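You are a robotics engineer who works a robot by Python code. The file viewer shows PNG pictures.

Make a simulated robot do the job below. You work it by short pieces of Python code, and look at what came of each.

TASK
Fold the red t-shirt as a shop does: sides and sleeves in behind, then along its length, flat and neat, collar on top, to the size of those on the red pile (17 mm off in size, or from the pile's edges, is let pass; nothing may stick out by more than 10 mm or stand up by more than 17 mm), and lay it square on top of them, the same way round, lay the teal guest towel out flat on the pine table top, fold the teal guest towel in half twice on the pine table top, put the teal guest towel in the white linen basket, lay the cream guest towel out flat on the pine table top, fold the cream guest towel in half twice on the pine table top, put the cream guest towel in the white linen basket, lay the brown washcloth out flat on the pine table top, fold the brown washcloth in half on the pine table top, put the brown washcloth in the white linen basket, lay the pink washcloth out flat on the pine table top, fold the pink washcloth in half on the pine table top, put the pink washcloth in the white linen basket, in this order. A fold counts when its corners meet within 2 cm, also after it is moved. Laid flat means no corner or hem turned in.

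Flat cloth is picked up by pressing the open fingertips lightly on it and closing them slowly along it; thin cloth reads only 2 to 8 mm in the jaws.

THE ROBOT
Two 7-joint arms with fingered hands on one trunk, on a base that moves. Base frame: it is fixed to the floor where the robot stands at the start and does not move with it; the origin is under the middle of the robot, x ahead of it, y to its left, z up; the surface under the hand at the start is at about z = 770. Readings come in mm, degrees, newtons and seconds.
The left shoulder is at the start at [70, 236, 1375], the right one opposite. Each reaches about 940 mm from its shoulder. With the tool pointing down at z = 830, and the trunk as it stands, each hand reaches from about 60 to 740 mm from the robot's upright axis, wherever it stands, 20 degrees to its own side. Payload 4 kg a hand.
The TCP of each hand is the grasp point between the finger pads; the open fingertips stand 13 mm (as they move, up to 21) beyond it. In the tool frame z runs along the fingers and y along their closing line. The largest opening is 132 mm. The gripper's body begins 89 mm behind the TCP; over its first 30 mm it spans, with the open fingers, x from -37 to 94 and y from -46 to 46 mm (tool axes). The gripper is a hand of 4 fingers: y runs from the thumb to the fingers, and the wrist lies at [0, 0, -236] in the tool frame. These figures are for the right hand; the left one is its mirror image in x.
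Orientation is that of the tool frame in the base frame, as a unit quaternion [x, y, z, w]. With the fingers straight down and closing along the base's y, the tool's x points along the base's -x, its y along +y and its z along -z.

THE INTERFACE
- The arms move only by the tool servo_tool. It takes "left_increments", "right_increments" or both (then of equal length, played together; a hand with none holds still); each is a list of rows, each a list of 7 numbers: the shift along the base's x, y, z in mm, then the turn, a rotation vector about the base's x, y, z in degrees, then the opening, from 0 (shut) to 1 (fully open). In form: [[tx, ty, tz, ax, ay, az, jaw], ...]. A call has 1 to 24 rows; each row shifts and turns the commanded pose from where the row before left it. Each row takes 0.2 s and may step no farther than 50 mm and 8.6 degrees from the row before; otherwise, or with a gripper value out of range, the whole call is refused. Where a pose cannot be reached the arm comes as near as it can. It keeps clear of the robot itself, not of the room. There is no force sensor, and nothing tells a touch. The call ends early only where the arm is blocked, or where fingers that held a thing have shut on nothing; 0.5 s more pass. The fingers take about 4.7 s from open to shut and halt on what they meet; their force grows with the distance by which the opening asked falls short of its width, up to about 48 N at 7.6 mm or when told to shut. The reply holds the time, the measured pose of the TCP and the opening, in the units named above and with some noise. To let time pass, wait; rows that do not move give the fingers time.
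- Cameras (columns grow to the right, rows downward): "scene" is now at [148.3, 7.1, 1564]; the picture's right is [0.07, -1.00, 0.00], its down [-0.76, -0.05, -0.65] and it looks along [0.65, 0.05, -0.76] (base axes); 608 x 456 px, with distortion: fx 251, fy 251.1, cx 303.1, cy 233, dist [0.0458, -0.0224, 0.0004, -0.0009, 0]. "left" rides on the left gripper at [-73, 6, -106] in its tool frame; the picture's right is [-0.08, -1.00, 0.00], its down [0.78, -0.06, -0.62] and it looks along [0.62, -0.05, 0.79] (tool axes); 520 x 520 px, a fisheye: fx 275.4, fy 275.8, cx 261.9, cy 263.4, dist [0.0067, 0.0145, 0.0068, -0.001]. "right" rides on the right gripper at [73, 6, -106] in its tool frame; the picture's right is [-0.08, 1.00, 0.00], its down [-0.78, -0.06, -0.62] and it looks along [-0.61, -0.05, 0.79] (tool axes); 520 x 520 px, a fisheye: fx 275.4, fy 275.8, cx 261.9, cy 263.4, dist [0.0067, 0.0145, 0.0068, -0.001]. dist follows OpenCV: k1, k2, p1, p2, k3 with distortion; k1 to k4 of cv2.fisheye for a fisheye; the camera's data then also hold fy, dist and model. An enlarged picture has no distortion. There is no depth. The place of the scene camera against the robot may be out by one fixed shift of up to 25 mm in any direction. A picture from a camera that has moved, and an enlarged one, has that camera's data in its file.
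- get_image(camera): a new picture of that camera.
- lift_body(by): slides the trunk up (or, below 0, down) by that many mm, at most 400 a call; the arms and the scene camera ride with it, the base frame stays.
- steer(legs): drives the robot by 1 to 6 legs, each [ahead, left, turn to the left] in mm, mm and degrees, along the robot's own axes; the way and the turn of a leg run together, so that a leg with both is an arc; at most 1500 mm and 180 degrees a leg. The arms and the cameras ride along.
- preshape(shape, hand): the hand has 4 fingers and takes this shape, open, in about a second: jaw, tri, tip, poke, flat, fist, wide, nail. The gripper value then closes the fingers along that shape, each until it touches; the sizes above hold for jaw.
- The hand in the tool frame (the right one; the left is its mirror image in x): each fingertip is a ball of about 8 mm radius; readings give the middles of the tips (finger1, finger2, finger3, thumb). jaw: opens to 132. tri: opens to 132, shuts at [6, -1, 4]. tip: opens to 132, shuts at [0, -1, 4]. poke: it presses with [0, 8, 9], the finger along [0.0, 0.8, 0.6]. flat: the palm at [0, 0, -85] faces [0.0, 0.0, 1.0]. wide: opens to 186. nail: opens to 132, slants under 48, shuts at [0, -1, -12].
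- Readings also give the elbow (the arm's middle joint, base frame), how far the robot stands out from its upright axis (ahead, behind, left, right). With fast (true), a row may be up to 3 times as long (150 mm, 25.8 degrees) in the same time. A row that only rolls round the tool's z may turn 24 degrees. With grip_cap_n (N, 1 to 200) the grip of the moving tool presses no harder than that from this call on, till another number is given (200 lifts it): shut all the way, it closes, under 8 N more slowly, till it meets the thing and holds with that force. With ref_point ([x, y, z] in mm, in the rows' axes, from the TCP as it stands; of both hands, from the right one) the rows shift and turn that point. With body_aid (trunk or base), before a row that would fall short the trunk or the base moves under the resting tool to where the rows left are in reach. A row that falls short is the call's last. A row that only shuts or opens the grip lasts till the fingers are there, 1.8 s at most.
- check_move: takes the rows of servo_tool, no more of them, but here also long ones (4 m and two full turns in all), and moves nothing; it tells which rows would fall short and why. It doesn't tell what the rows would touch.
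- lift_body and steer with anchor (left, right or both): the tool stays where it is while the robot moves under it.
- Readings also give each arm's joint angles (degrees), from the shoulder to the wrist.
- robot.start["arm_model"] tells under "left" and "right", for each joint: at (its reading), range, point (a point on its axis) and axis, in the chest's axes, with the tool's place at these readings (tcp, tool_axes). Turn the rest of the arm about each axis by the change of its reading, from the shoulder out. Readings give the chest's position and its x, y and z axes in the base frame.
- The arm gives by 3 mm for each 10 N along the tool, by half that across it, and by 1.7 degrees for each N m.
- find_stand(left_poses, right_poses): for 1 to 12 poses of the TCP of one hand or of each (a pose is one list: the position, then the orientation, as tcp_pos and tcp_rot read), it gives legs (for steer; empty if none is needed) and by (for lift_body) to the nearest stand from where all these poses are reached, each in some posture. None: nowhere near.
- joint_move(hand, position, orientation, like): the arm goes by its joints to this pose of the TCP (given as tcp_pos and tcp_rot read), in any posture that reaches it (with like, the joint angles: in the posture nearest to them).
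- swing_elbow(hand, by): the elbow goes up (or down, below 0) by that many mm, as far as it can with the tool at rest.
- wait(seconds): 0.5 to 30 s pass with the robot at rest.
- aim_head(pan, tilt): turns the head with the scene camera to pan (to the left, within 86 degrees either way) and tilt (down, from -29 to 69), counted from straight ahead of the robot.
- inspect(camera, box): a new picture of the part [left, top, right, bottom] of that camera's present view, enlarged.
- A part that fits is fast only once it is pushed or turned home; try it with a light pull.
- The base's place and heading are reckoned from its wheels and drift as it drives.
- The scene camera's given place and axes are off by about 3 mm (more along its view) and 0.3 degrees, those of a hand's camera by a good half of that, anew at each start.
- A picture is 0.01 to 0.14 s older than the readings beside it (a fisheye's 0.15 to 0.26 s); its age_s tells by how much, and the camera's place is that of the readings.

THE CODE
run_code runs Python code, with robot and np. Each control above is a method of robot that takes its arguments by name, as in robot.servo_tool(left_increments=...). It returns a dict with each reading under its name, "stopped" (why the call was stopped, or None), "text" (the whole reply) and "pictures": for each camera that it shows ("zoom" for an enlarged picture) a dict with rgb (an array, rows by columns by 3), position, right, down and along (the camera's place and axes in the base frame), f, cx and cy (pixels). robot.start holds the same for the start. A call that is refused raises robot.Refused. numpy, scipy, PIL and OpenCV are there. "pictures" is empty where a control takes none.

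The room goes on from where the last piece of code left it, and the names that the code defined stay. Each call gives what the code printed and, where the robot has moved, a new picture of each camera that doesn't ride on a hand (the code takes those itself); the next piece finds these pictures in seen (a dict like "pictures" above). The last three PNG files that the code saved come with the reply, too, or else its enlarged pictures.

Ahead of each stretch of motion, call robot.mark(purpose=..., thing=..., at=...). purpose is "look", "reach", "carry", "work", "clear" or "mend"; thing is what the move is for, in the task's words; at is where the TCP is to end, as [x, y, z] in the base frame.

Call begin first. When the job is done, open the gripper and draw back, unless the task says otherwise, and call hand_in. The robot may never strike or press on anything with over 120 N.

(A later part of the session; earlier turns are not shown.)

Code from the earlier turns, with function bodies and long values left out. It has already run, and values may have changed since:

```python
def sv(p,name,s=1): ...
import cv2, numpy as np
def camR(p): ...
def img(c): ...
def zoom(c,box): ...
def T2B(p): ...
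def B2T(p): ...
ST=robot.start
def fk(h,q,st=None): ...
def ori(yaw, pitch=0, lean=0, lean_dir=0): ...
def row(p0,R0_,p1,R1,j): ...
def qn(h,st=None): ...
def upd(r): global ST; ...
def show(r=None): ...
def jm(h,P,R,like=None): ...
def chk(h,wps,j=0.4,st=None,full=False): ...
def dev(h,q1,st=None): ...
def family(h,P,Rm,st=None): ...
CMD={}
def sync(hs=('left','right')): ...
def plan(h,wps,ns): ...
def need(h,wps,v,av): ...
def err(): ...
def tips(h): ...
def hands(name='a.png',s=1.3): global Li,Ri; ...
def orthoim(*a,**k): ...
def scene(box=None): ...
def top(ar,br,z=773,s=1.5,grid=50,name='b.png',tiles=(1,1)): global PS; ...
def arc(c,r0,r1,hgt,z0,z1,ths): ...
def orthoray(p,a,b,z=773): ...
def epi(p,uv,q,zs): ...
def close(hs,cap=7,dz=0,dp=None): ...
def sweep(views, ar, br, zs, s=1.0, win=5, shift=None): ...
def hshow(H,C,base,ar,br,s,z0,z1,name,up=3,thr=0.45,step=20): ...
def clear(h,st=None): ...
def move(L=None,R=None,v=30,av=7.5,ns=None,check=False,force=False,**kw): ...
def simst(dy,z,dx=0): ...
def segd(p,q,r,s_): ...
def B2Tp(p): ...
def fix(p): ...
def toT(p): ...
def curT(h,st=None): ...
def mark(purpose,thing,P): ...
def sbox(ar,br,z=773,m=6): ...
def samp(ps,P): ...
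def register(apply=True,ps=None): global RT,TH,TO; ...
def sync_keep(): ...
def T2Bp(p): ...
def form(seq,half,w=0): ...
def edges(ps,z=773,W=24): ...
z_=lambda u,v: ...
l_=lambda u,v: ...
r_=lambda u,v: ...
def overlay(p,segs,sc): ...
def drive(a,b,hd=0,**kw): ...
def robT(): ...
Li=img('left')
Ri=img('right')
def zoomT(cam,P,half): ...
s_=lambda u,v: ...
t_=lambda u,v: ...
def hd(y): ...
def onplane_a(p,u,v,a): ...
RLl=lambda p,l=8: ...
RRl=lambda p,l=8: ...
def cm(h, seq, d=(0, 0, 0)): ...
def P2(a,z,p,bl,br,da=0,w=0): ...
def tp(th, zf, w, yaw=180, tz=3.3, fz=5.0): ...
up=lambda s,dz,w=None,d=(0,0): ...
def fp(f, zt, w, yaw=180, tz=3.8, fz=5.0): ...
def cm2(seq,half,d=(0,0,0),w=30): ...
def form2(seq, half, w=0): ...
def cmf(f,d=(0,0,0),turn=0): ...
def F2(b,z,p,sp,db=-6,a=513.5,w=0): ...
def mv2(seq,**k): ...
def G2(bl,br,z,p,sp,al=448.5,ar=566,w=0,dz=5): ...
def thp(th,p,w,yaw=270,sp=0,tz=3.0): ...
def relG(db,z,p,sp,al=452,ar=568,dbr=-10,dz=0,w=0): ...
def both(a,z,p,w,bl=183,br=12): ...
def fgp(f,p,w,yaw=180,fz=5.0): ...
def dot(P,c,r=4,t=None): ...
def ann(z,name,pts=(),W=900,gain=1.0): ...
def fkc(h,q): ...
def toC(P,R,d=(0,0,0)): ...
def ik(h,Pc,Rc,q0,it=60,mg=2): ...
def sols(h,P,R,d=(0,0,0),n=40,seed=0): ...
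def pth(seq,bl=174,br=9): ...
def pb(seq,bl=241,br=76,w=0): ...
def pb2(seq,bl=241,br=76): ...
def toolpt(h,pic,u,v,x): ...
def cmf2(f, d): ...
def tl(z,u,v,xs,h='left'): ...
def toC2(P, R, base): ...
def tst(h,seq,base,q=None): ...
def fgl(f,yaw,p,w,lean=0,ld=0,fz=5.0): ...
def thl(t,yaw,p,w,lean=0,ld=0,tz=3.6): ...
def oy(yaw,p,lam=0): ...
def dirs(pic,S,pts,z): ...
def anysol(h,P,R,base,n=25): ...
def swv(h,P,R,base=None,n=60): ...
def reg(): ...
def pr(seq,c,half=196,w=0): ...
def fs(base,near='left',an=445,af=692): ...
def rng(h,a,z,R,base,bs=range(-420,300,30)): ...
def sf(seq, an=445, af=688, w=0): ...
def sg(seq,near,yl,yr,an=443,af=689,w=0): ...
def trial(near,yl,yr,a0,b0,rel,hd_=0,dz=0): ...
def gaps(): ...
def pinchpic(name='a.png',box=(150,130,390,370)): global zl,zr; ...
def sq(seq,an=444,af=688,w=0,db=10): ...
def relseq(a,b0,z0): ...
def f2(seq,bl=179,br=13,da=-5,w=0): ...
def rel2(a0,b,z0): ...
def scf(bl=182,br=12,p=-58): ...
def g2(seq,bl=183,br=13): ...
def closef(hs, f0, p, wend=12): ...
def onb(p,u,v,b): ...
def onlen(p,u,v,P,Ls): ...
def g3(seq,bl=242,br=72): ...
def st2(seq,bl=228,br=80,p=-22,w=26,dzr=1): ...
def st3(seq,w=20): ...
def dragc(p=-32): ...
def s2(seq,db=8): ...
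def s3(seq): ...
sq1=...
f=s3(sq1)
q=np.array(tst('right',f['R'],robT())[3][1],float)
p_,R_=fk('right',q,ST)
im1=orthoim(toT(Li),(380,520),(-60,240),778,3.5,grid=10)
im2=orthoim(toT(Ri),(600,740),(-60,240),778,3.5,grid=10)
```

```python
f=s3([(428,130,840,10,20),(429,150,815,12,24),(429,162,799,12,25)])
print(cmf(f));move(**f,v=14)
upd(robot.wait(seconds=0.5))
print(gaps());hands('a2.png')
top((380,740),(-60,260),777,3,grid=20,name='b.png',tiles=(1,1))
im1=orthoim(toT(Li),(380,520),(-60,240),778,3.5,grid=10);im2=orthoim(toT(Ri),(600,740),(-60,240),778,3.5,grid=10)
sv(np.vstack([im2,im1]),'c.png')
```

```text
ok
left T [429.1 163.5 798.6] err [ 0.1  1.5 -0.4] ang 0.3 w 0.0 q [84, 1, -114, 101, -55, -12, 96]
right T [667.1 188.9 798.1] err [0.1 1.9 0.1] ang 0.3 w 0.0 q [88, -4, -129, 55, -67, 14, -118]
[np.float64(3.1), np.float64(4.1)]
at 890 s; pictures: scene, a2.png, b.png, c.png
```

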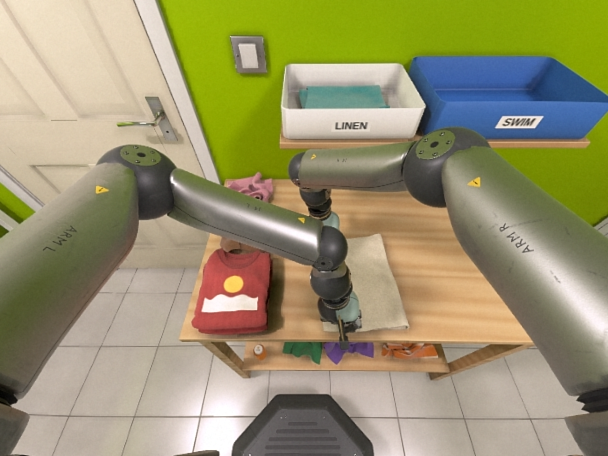

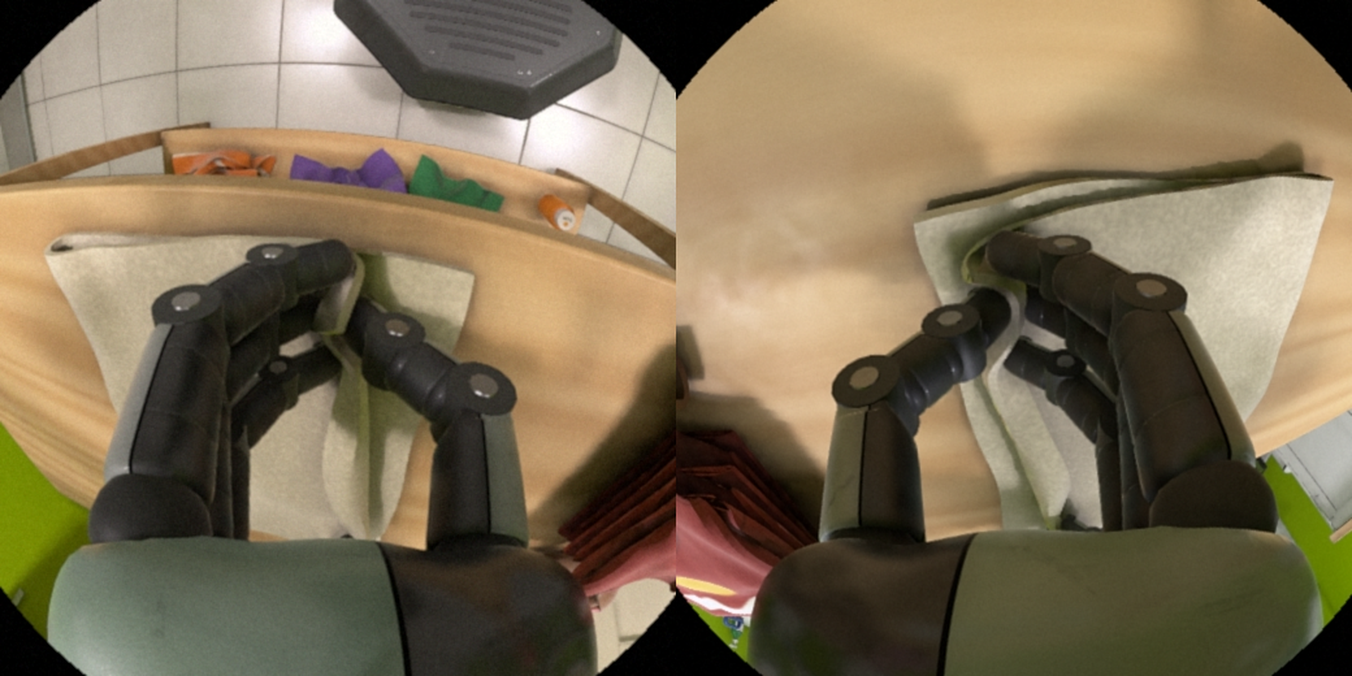

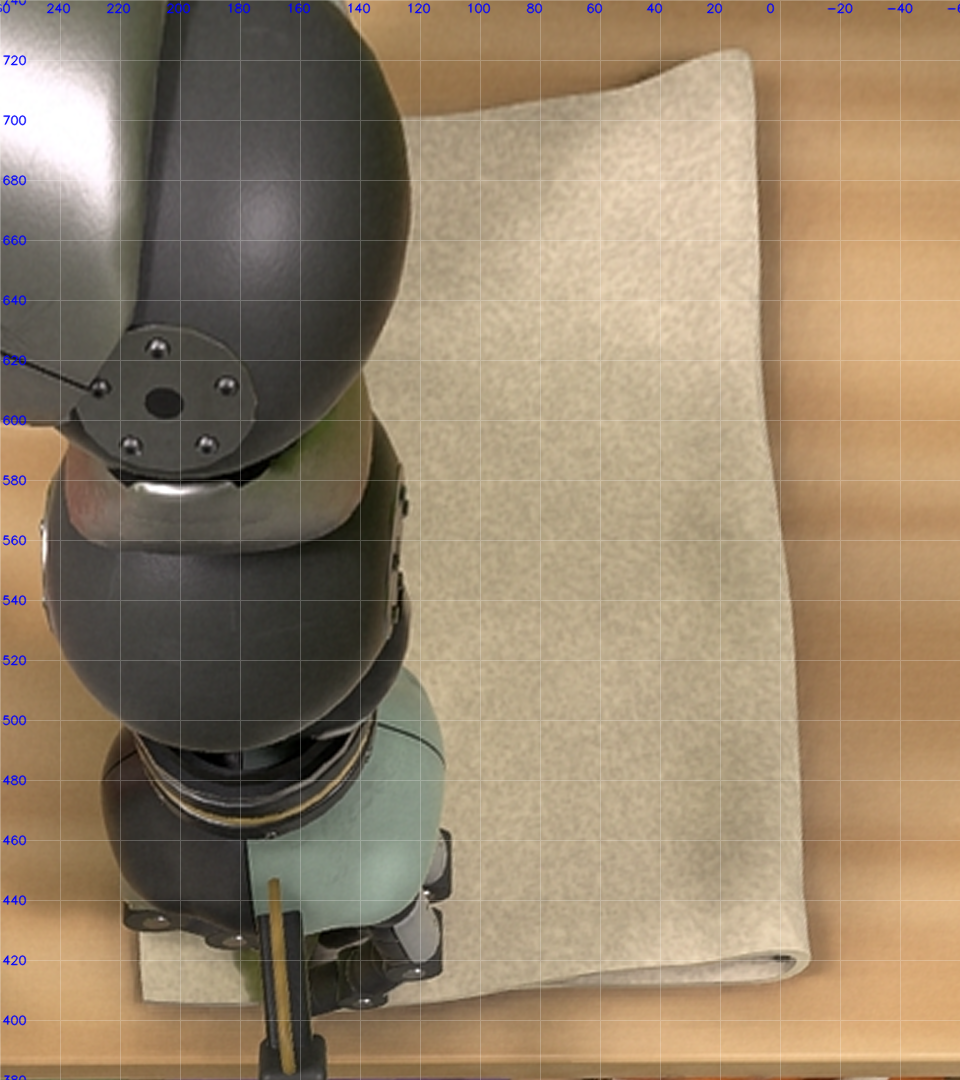

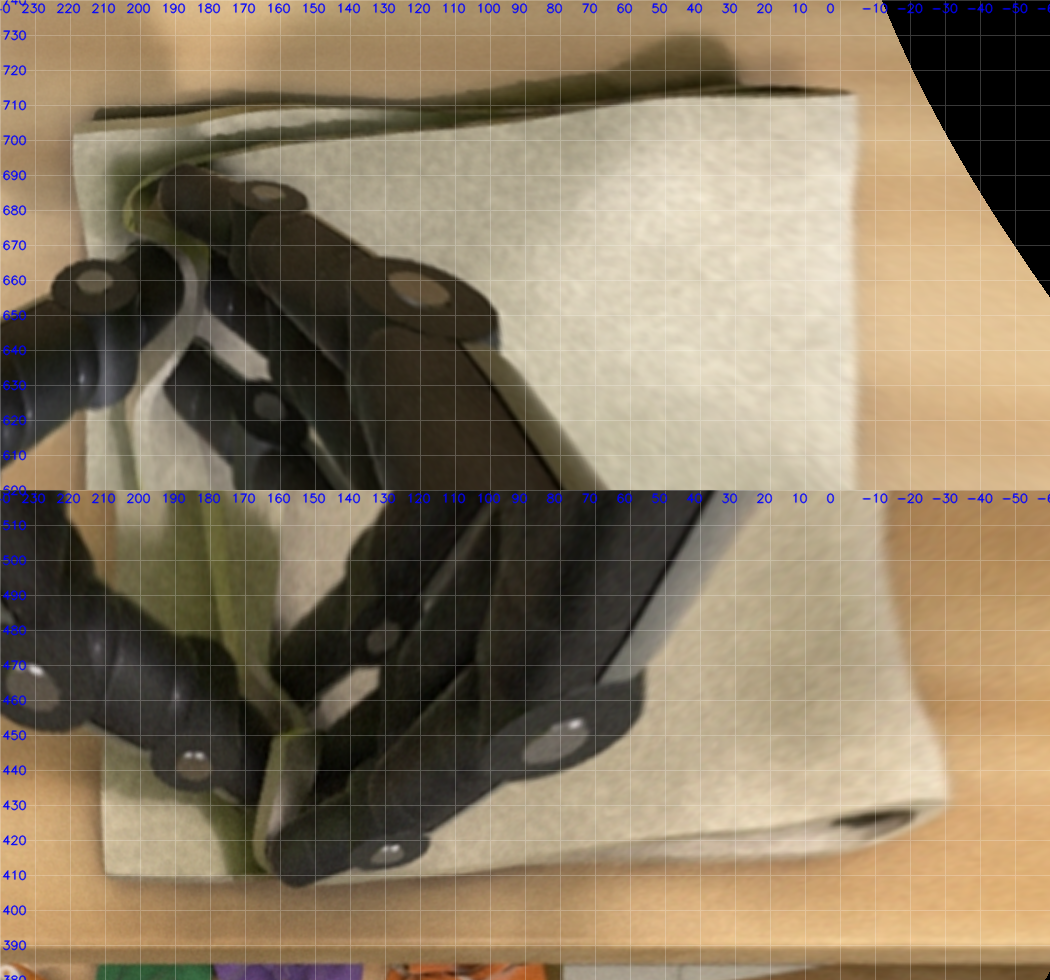

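```python
mark('clear','cream guest towel',[430,215,840])
def relseq(a,b0,z0):
    return [fgp([a,b0+1,z0],6,16,270),fgp([a,b0+8,z0],2,26,270),fgp([a,b0+20,z0+1],2,30,270),fgp([a,b0+32,z0+8],2,30,270),fgp([a,b0+36,z0+42],2,30,270)]
L_=relseq(429,154,796);R_=relseq(667,179,794)
print(cmf(dict(L=L_,R=R_)))
move(L=L_,R=R_,ns=[3,2,2,2,2]);upd(robot.wait(seconds=0.5))
hands('a.png')
im1=orthoim(toT(Li),(380,500),(140,260),778,5,grid=10);im2=orthoim(toT(Ri),(620,740),(140,260),778,5,grid=10)
sv(np.hstack([im1,im2]),'c.png')
top((380,740),(-60,260),777,3,grid=20,name='b.png')
```

```text
ok
left T [429.6 215.4 842.5] err [0.6 2.2 0.3] ang 0.3 w 29.6 q [91, 1, -112, 107, -67, -6, 104]
right T [667.2 239.8 840.7] err [0.2 1.7 0.5] ang 0.4 w 30.0 q [92, 0, -122, 61, -65, 16, -115]
at 893 s; pictures: scene, a.png, c.png, b.png
```

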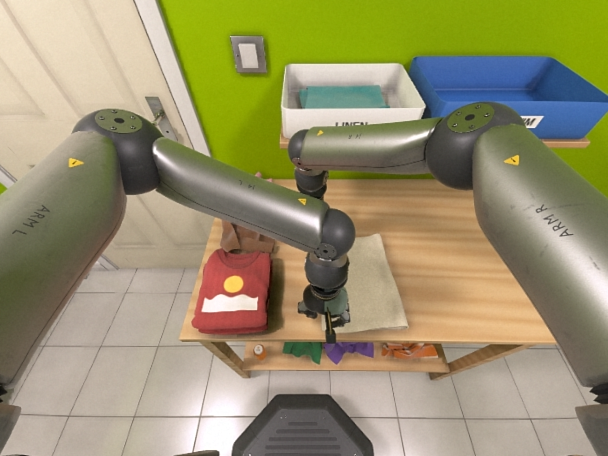

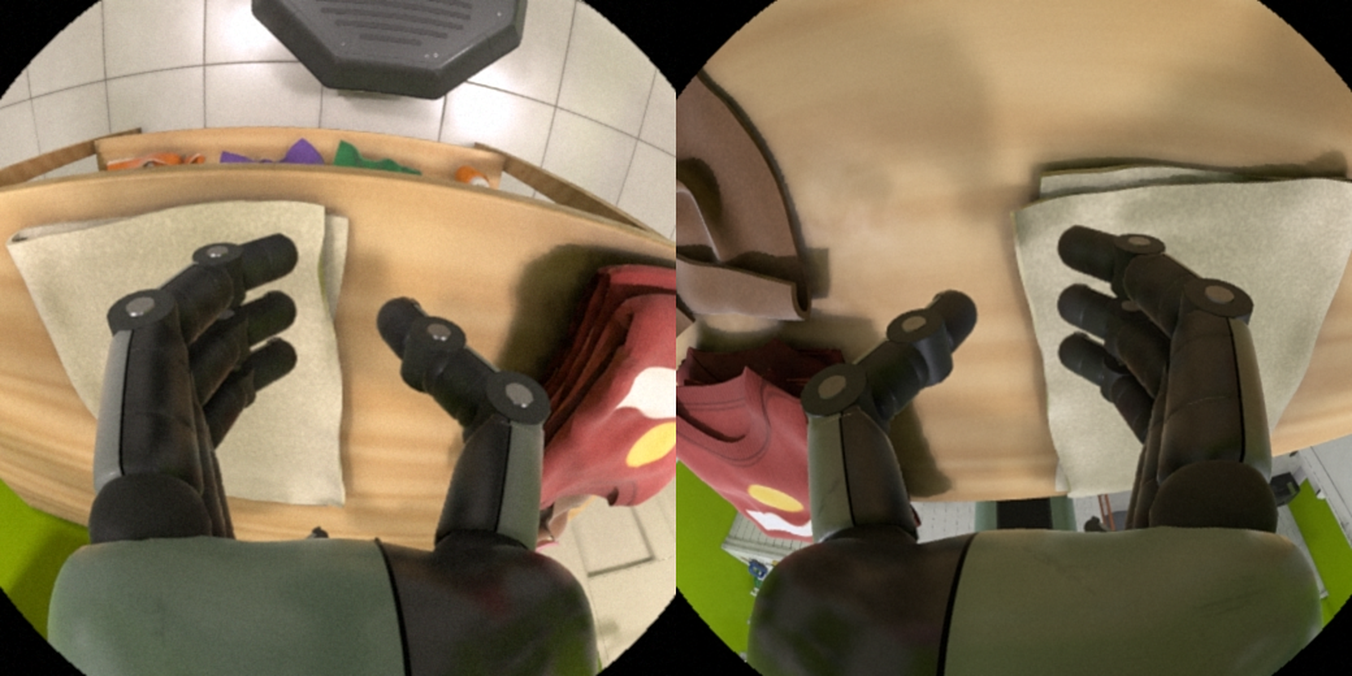

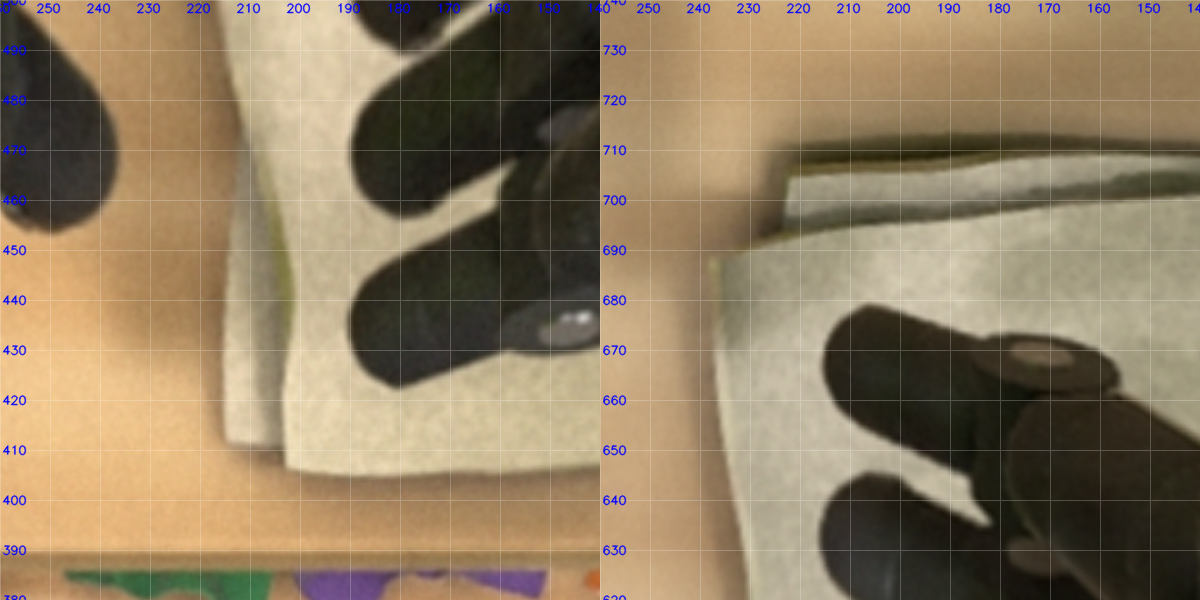

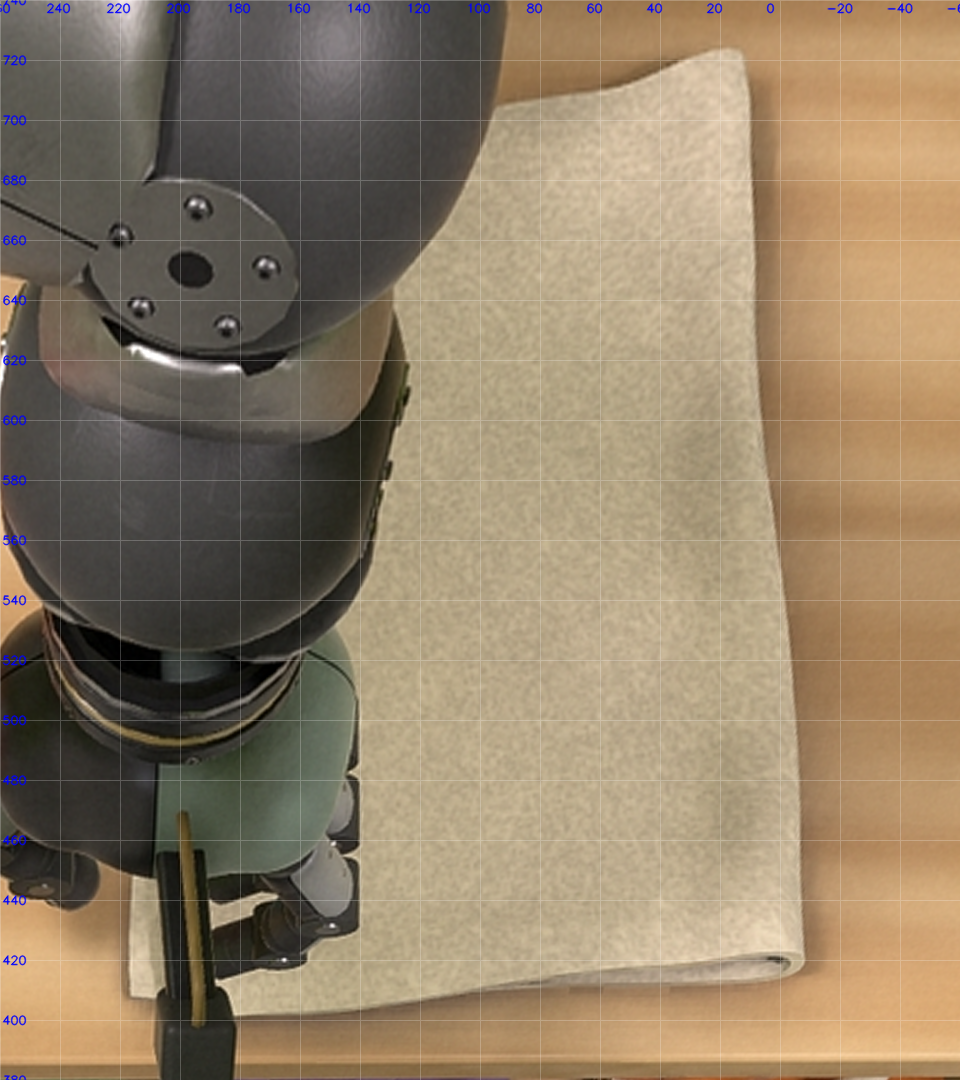

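```python
mark('mend','cream guest towel',[672,58,795])
R_=[fgp([672,70,822],-12,30,270),fgp([672,46,802],-12,30,270),fgp([672,46,788],-12,30,270),fgp([672,32,788],-12,30,270),fgp([672,32,805],-12,30,270),fgp([667,215,838],0,30,270)]
print(cmf(dict(R=R_)))
move(R=R_[:3],ns=[4,2,3]);print(tips('right').round(1));hands('a.png')
move(R=R_[3:5],ns=[5,2]);hands('a1.png')
im2=orthoim(toT(Ri),(620,740),(-30,260),778,4,grid=10);sv(im2,'c.png')
top((380,740),(-60,260),777,3,grid=20,name='b.png')
```

```text
ok
left T [429.4 214.  842.5] err [0.4 0.8 0.3] ang 0.2 w 29.6 q [91, 1, -112, 107, -67, -6, 104]
right T [671.6  68.6 798. ] err [-0.4  1.1  0.3] ang 0.3 w 30.3 q [89, 30, -122, 72, -50, 17, -132]
[[695.5  46.4 789. ]
 [671.5  47.4 788.1]
 [649.3  47.1 787.8]
 [671.7  93.2 799.7]]
left T [429.4 214.  842.5] err [0.4 0.8 0.3] ang 0.2 w 29.6 q [91, 1, -112, 107, -67, -6, 104]
right T [672.   55.5 815.6] err [-0.   2.   0.9] ang 0.3 w 30.3 q [92, 32, -122, 74, -51, 17, -133]
at 897 s; pictures: scene, a1.png, c.png, b.png
```

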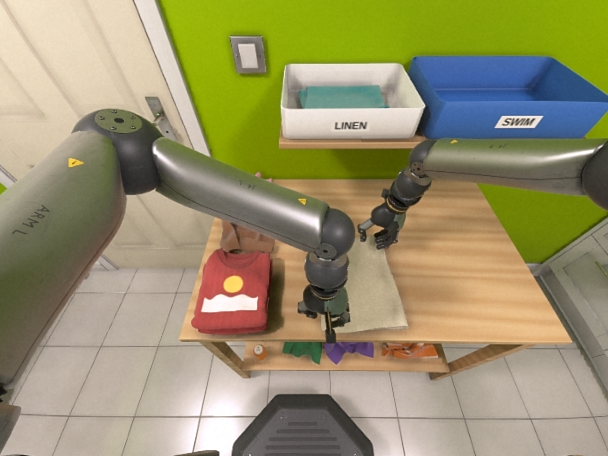

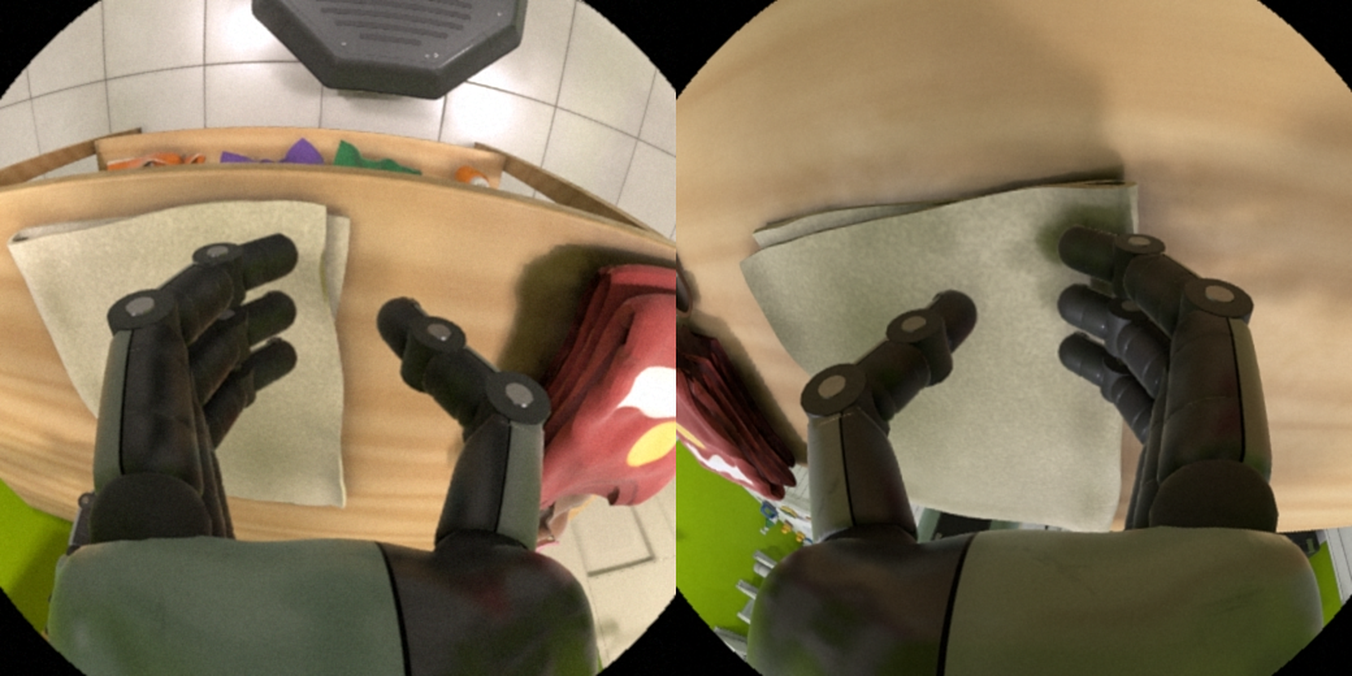

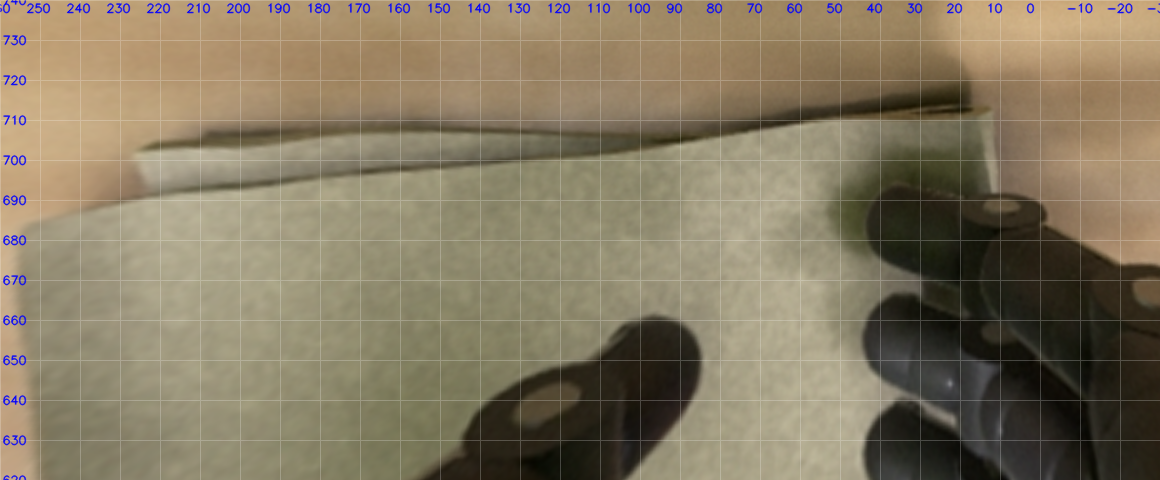

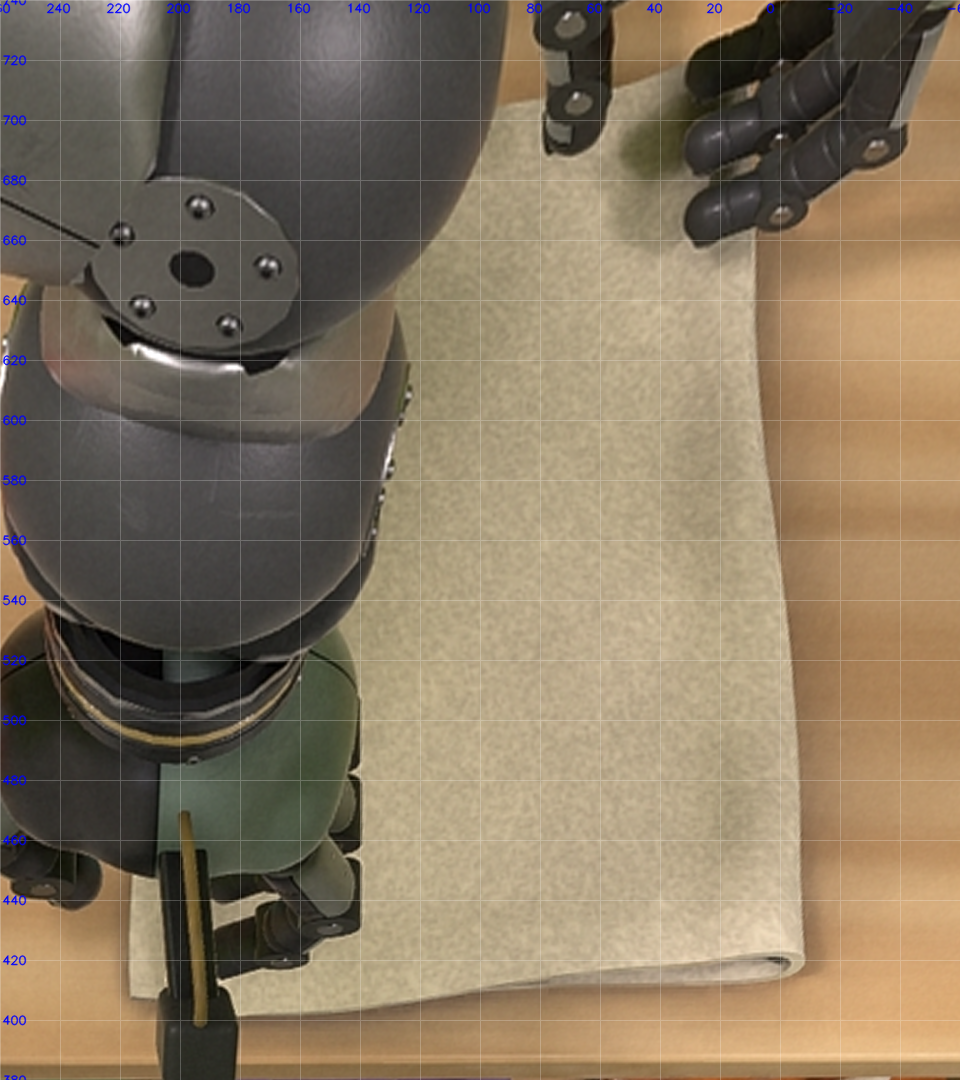

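```python
def ft(f,th_z,w,yaw=270): return fp(f,th_z,w,yaw)
Lp=ft([442,158,785.5],786,39);Rp=ft([668,193,782.5],781.5,40)
print(cmf(dict(L=[up(Lp,12),Lp],R=[up(Rp,12),Rp])))
move(L=[up(Lp,30),up(Lp,10),Lp],R=[up(Rp,38,d=(0,-40)),up(Rp,22,d=(0,4)),Rp],ns=[4,2,4])
print(tips('left').round(1),tips('right').round(1))
upd(robot.wait(seconds=0.5));pinchpic('a.png',box=(130,110,410,390))
```

```text
ok
left T [442.5 186.9 792. ] err [0.5 1.4 1.8] ang 0.5 w 38.5 q [86, -6, -116, 94, -63, -7, 99]
right T [667.9 224.1 788.5] err [-0.1  2.9  2.1] ang 0.5 w 39.6 q [87, -1, -125, 57, -60, 14, -117]
[[419.4 159.  787.3]
 [442.1 159.8 787.5]
 [465.6 159.6 787.5]
 [443.2 214.7 787.8]] [[690.3 195.8 785.6]
 [668.4 196.1 784.8]
 [644.6 196.  784.8]
 [668.  252.6 782.7]]
at 900 s; pictures: scene, a.png
```

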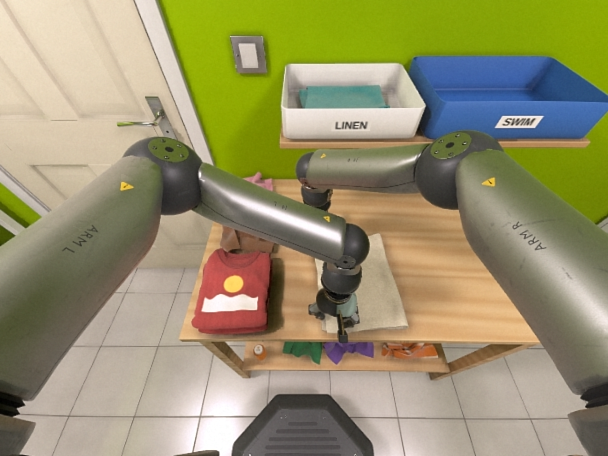

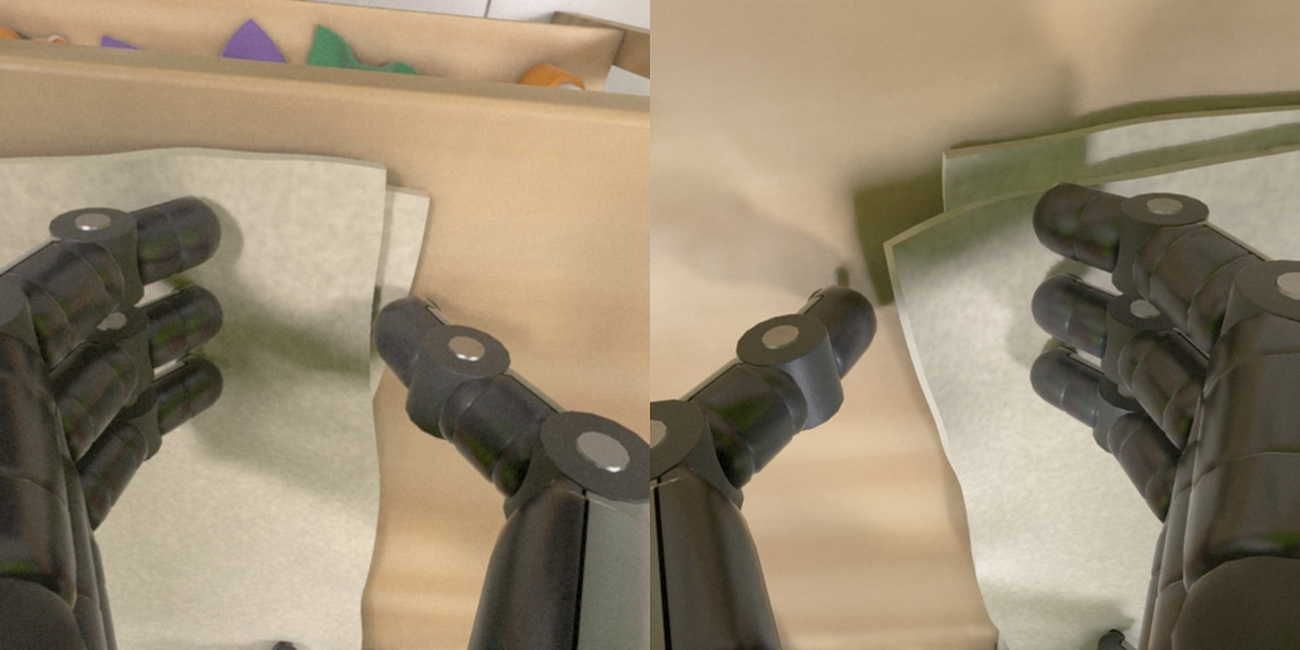

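```python
L_=[ft([442,158,786],z,w) for w,z in[(38,784),(30,784),(20,784.5),(12,785),(5,785.5)]]
R_=[ft([668,193,783.5],z,w) for w,z in[(38,781),(30,781),(20,783),(12,784),(5,784.5)]]
L_[-1]=(L_[-1][0],L_[-1][1],0);R_[-1]=(R_[-1][0],R_[-1][1],0)
move(L=L_[:3],R=R_[:3],ns=[2,4,5],grip_cap_n=7);pinchpic('b.png',box=(130,110,410,390))
move(L=L_[3:],R=R_[3:],ns=[4,4],grip_cap_n=7)
for i in range(4):
    w0=np.array(gaps());upd(robot.wait(seconds=0.6))
    if max(abs(np.array(gaps())-w0))<0.8: break
print(gaps());pinchpic('a.png',box=(130,110,410,390));print(tips('left').round(1),tips('right').round(1))
```

```text
left T [442.8 177.1 791.1] err [0.8 0.8 1.4] ang 0.4 w 20.4 q [85, -4, -116, 95, -61, -8, 98]
right T [668.6 214.  788.8] err [0.6 2.8 1.1] ang 0.3 w 17.4 q [88, 0, -125, 58, -60, 14, -118]
left T [443.  170.  791.8] err [1.  1.2 1.6] ang 0.2 w 12.2 q [85, -5, -115, 94, -61, -8, 98]
right T [668.7 206.2 789.9] err [0.7 2.6 1.5] ang 0.3 w 8.5 q [88, 4, -124, 61, -59, 13, -118]
[np.float64(10.6), np.float64(5.9)]
[[420.7 158.3 788.7]
 [443.8 156.6 789.5]
 [465.6 159.7 788.5]
 [442.9 183.3 789.3]] [[692.4 196.7 785.7]
 [668.7 194.  784.6]
 [645.2 197.1 786.4]
 [668.7 216.  789. ]]
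at 906 s; pictures: scene, b.png, a.png
```

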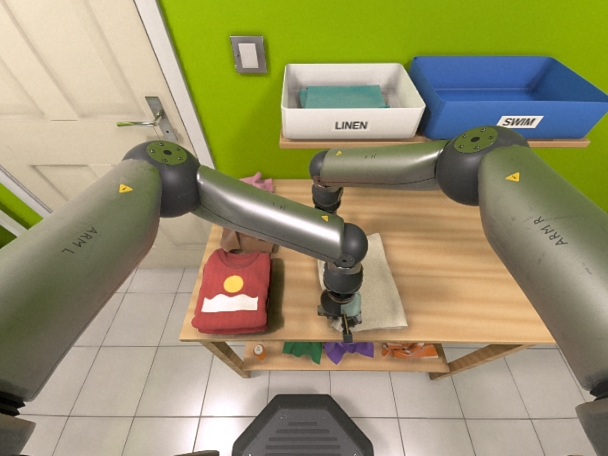

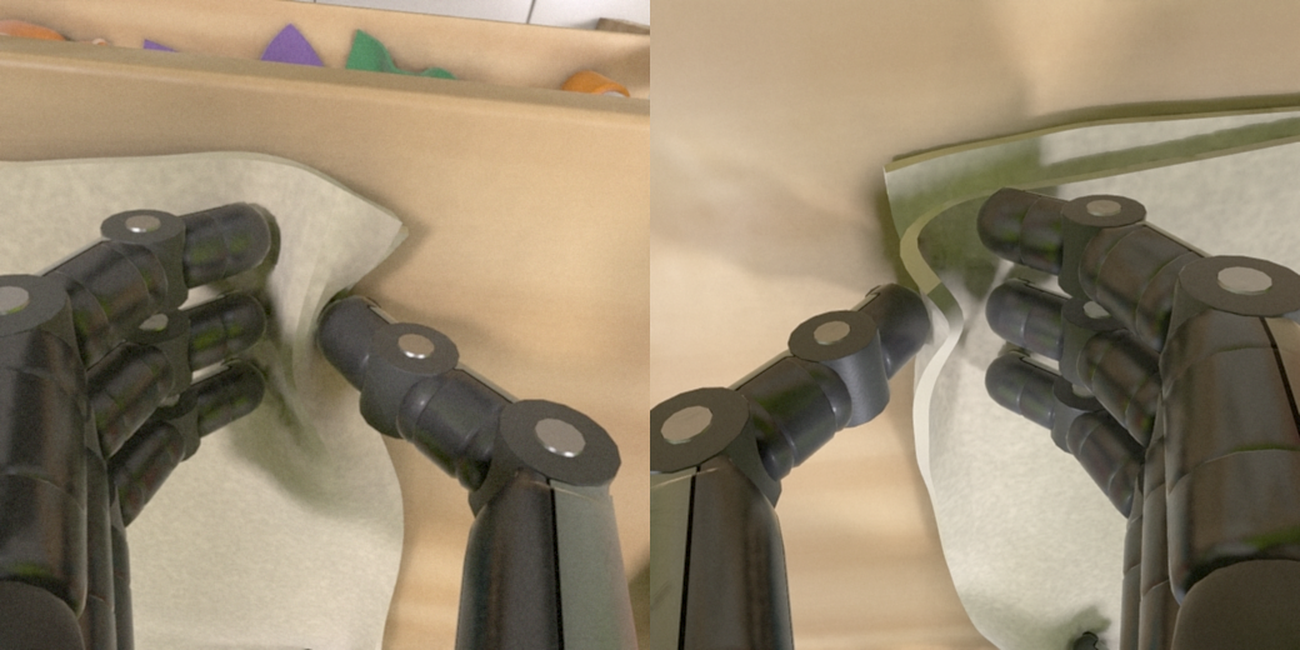

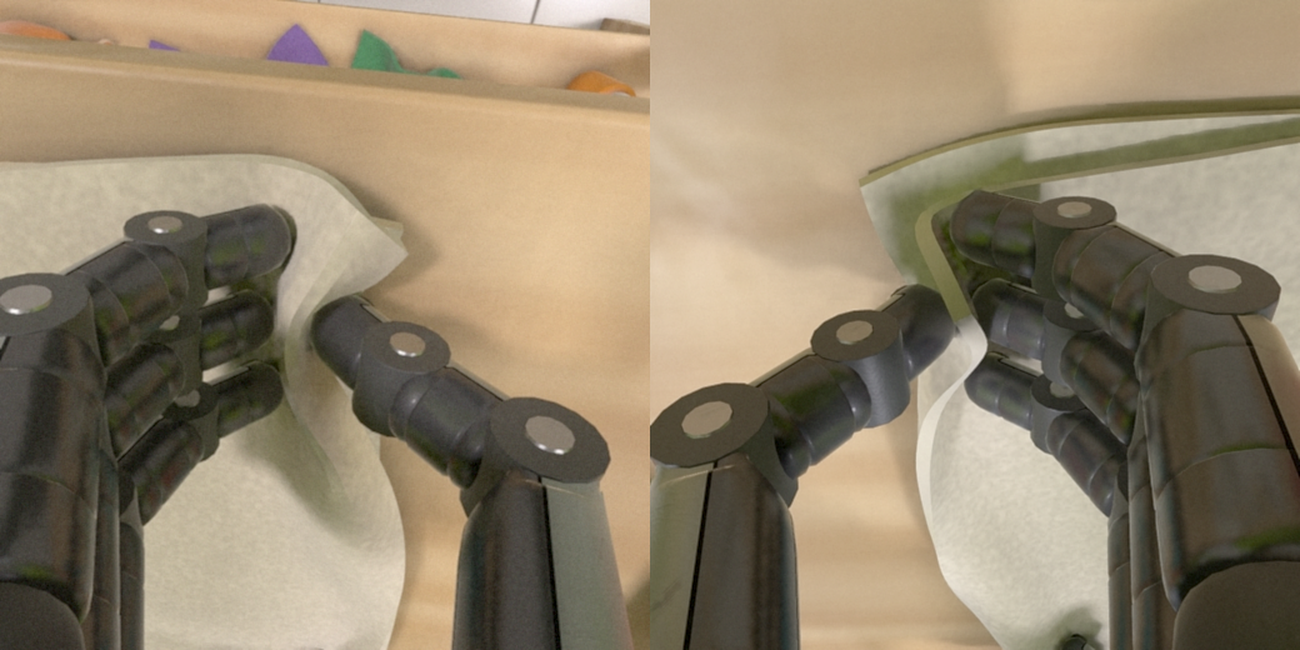

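```python
PL,PR=CMD['left'][0].copy(),CMD['right'][0].copy()
move(L=[(PL+[0,0,4],None,0),(PL+[0,-3,22],None,0)],R=[(PR+[0,0,4],None,0),(PR+[0,-3,22],None,0)],ns=[3,3])
upd(robot.wait(seconds=0.5))
print(gaps());pinchpic('a.png',box=(130,110,410,390));ann(scene(sbox((390,480),(100,240),790)),'b.png',W=900)
```

```text
left T [443.2 167.  812.6] err [1.2 1.2 0.4] ang 0.2 w 8.5 q [87, -5, -113, 96, -63, -7, 99]
right T [668.6 203.  810.3] err [ 0.6  2.4 -0.1] ang 0.3 w 1.9 q [90, 5, -123, 64, -60, 13, -117]
[np.float64(8.4), np.float64(2.0)]
at 909 s; pictures: scene, a.png, b.png
```

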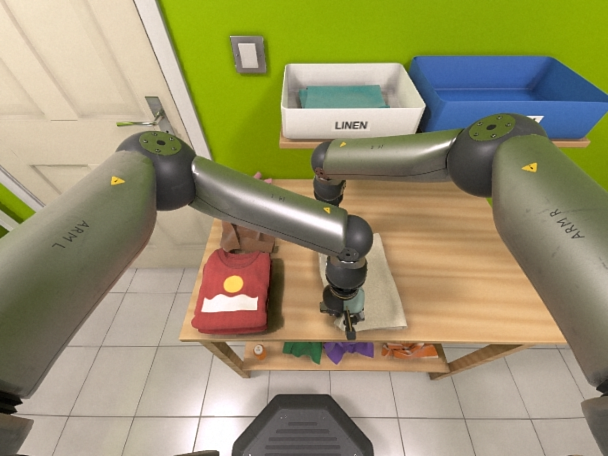

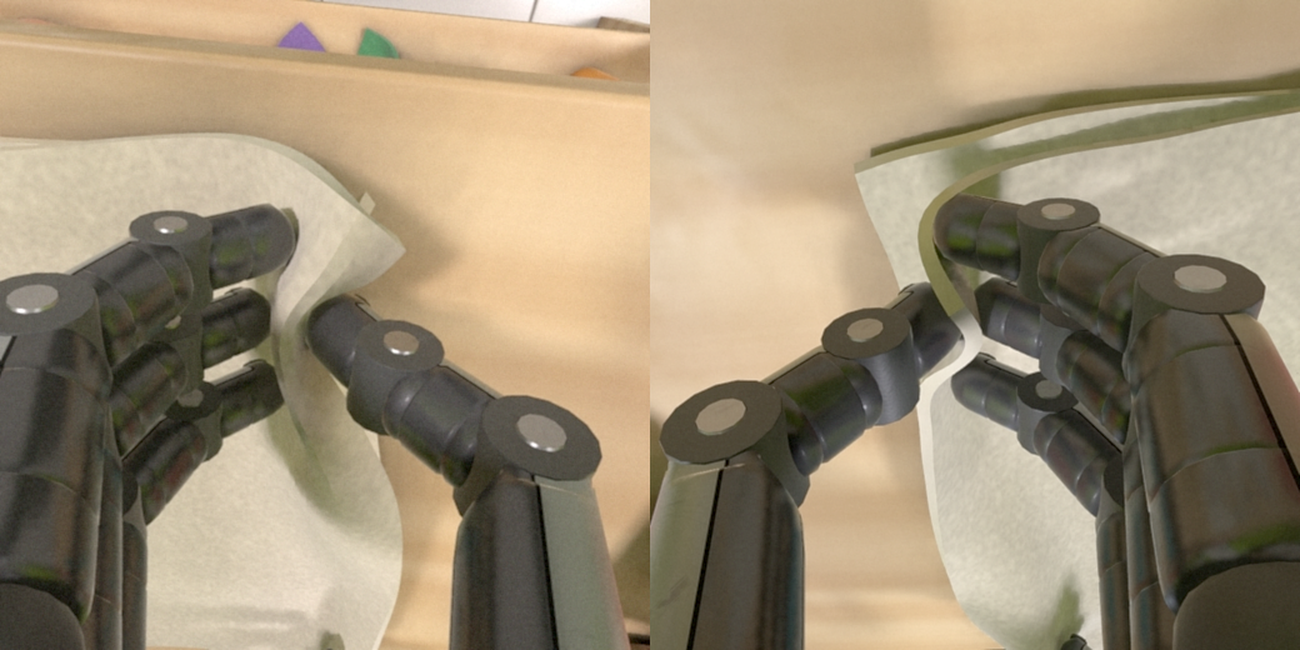

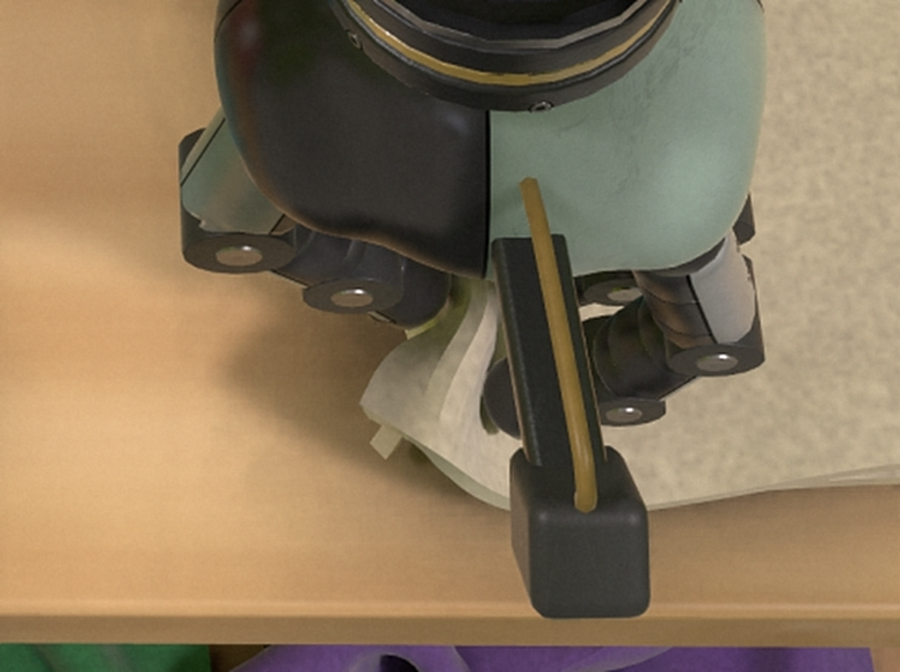

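```python
L_=[(PL+[0,2,2],None,0),ft([442,164,790],790,22),ft([442,166,792],792,36),ft([444,170,812],812,36)]
move(L=L_,R=[(PR+[0,-3,24],None,0),(PR+[-2,-4,36],None,0),(PR+[-4,-6,55],None,0),(np.array([655,188,872]),ori(270,0),0)],ns=[3,4,3,3])
upd(robot.wait(seconds=0.5))
print(gaps());hands('a.png');ann(scene(sbox((390,720),(100,260),800)),'b.png',W=700)
im1=orthoim(toT(Li),(380,600),(120,260),778,4,grid=10);sv(im1,'c.png')
```

```text
left T [445.1 197.1 817.1] err [1.1 1.  0.7] ang 0.3 w 34.4 q [89, -3, -114, 99, -65, -5, 100]
right T [655.6 189.7 871.9] err [ 0.6  1.7 -0.1] ang 0.2 w 1.9 q [98, 12, -119, 76, -64, 13, -114]
[np.float64(37.5), np.float64(2.0)]
at 913 s; pictures: scene, a.png, b.png, c.png
```

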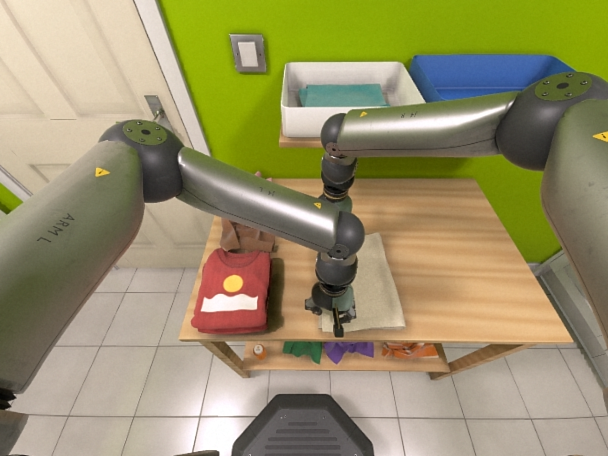

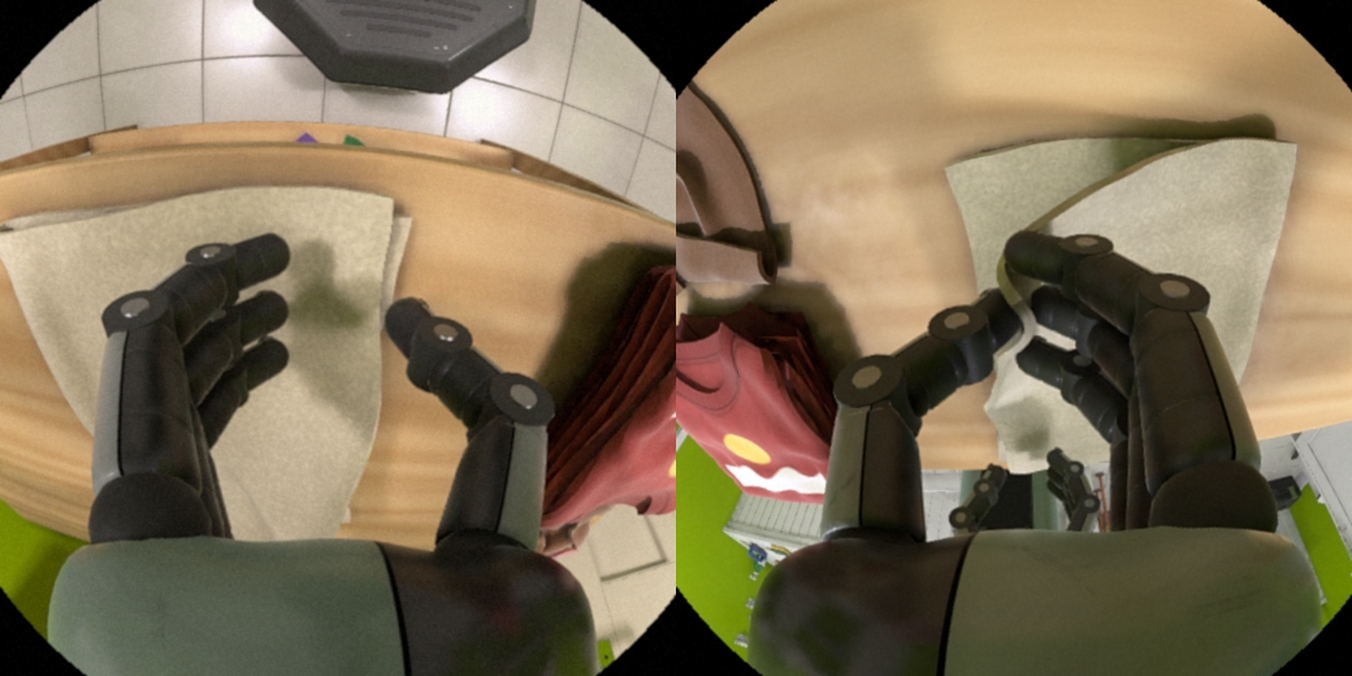

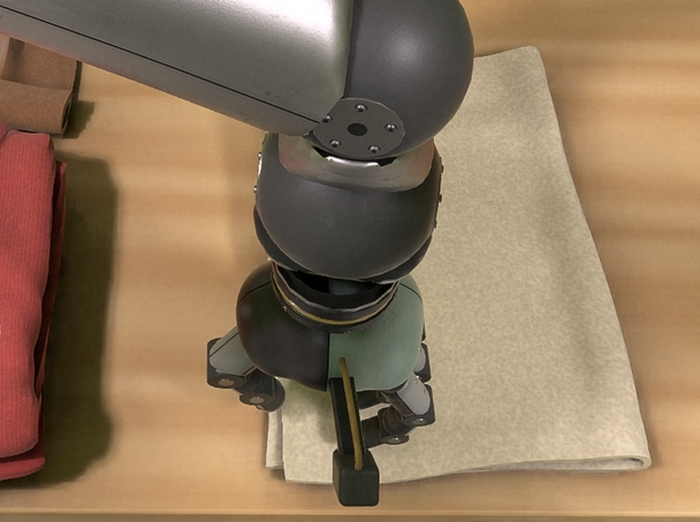

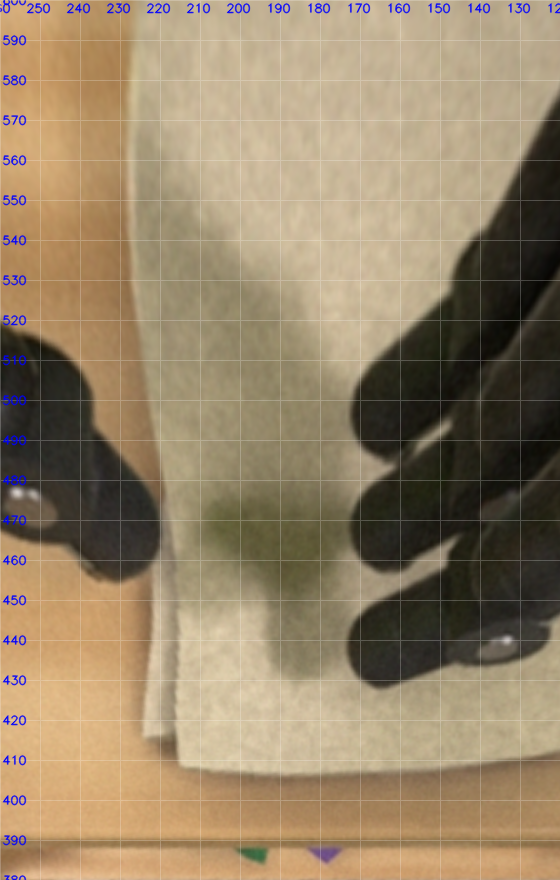

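```python
Lp=ft([442,172,786.3],786,40)
move(L=[up(Lp,8),Lp],ns=[2,2]);upd(robot.wait(seconds=0.5));print(tips('left').round(1))
move(L=[ft([442,172,786.3],785.6,30),ft([442,172,786.3],785.6,22)],ns=[4,4],grip_cap_n=7);upd(robot.wait(seconds=0.5));print(tips('left').round(1))
pinchpic('a.png',box=(130,110,410,390))
```

```text
left T [443.5 201.  791.8] err [1.5 0.8 1.2] ang 0.3 w 38.5 q [86, -3, -116, 97, -63, -7, 98]
right T [655.5 189.8 871.5] err [ 0.5  1.8 -0.5] ang 0.2 w 1.9 q [98, 12, -119, 76, -64, 14, -114]
[[420.1 173.2 787.8]
 [443.5 172.8 787. ]
 [467.1 172.2 788.7]
 [443.5 229.7 787.2]]
left T [443.4 192.3 791.7] err [1.4 1.  1.3] ang 0.3 w 21.5 q [86, -3, -116, 97, -62, -8, 98]
right T [655.3 189.7 871.4] err [ 0.3  1.7 -0.6] ang 0.2 w 1.9 q [98, 12, -119, 76, -64, 14, -114]
[[420.4 174.9 788.2]
 [442.7 174.7 788. ]
 [466.1 173.7 787.4]
 [443.7 208.7 788.5]]
at 917 s; pictures: scene, a.png
```

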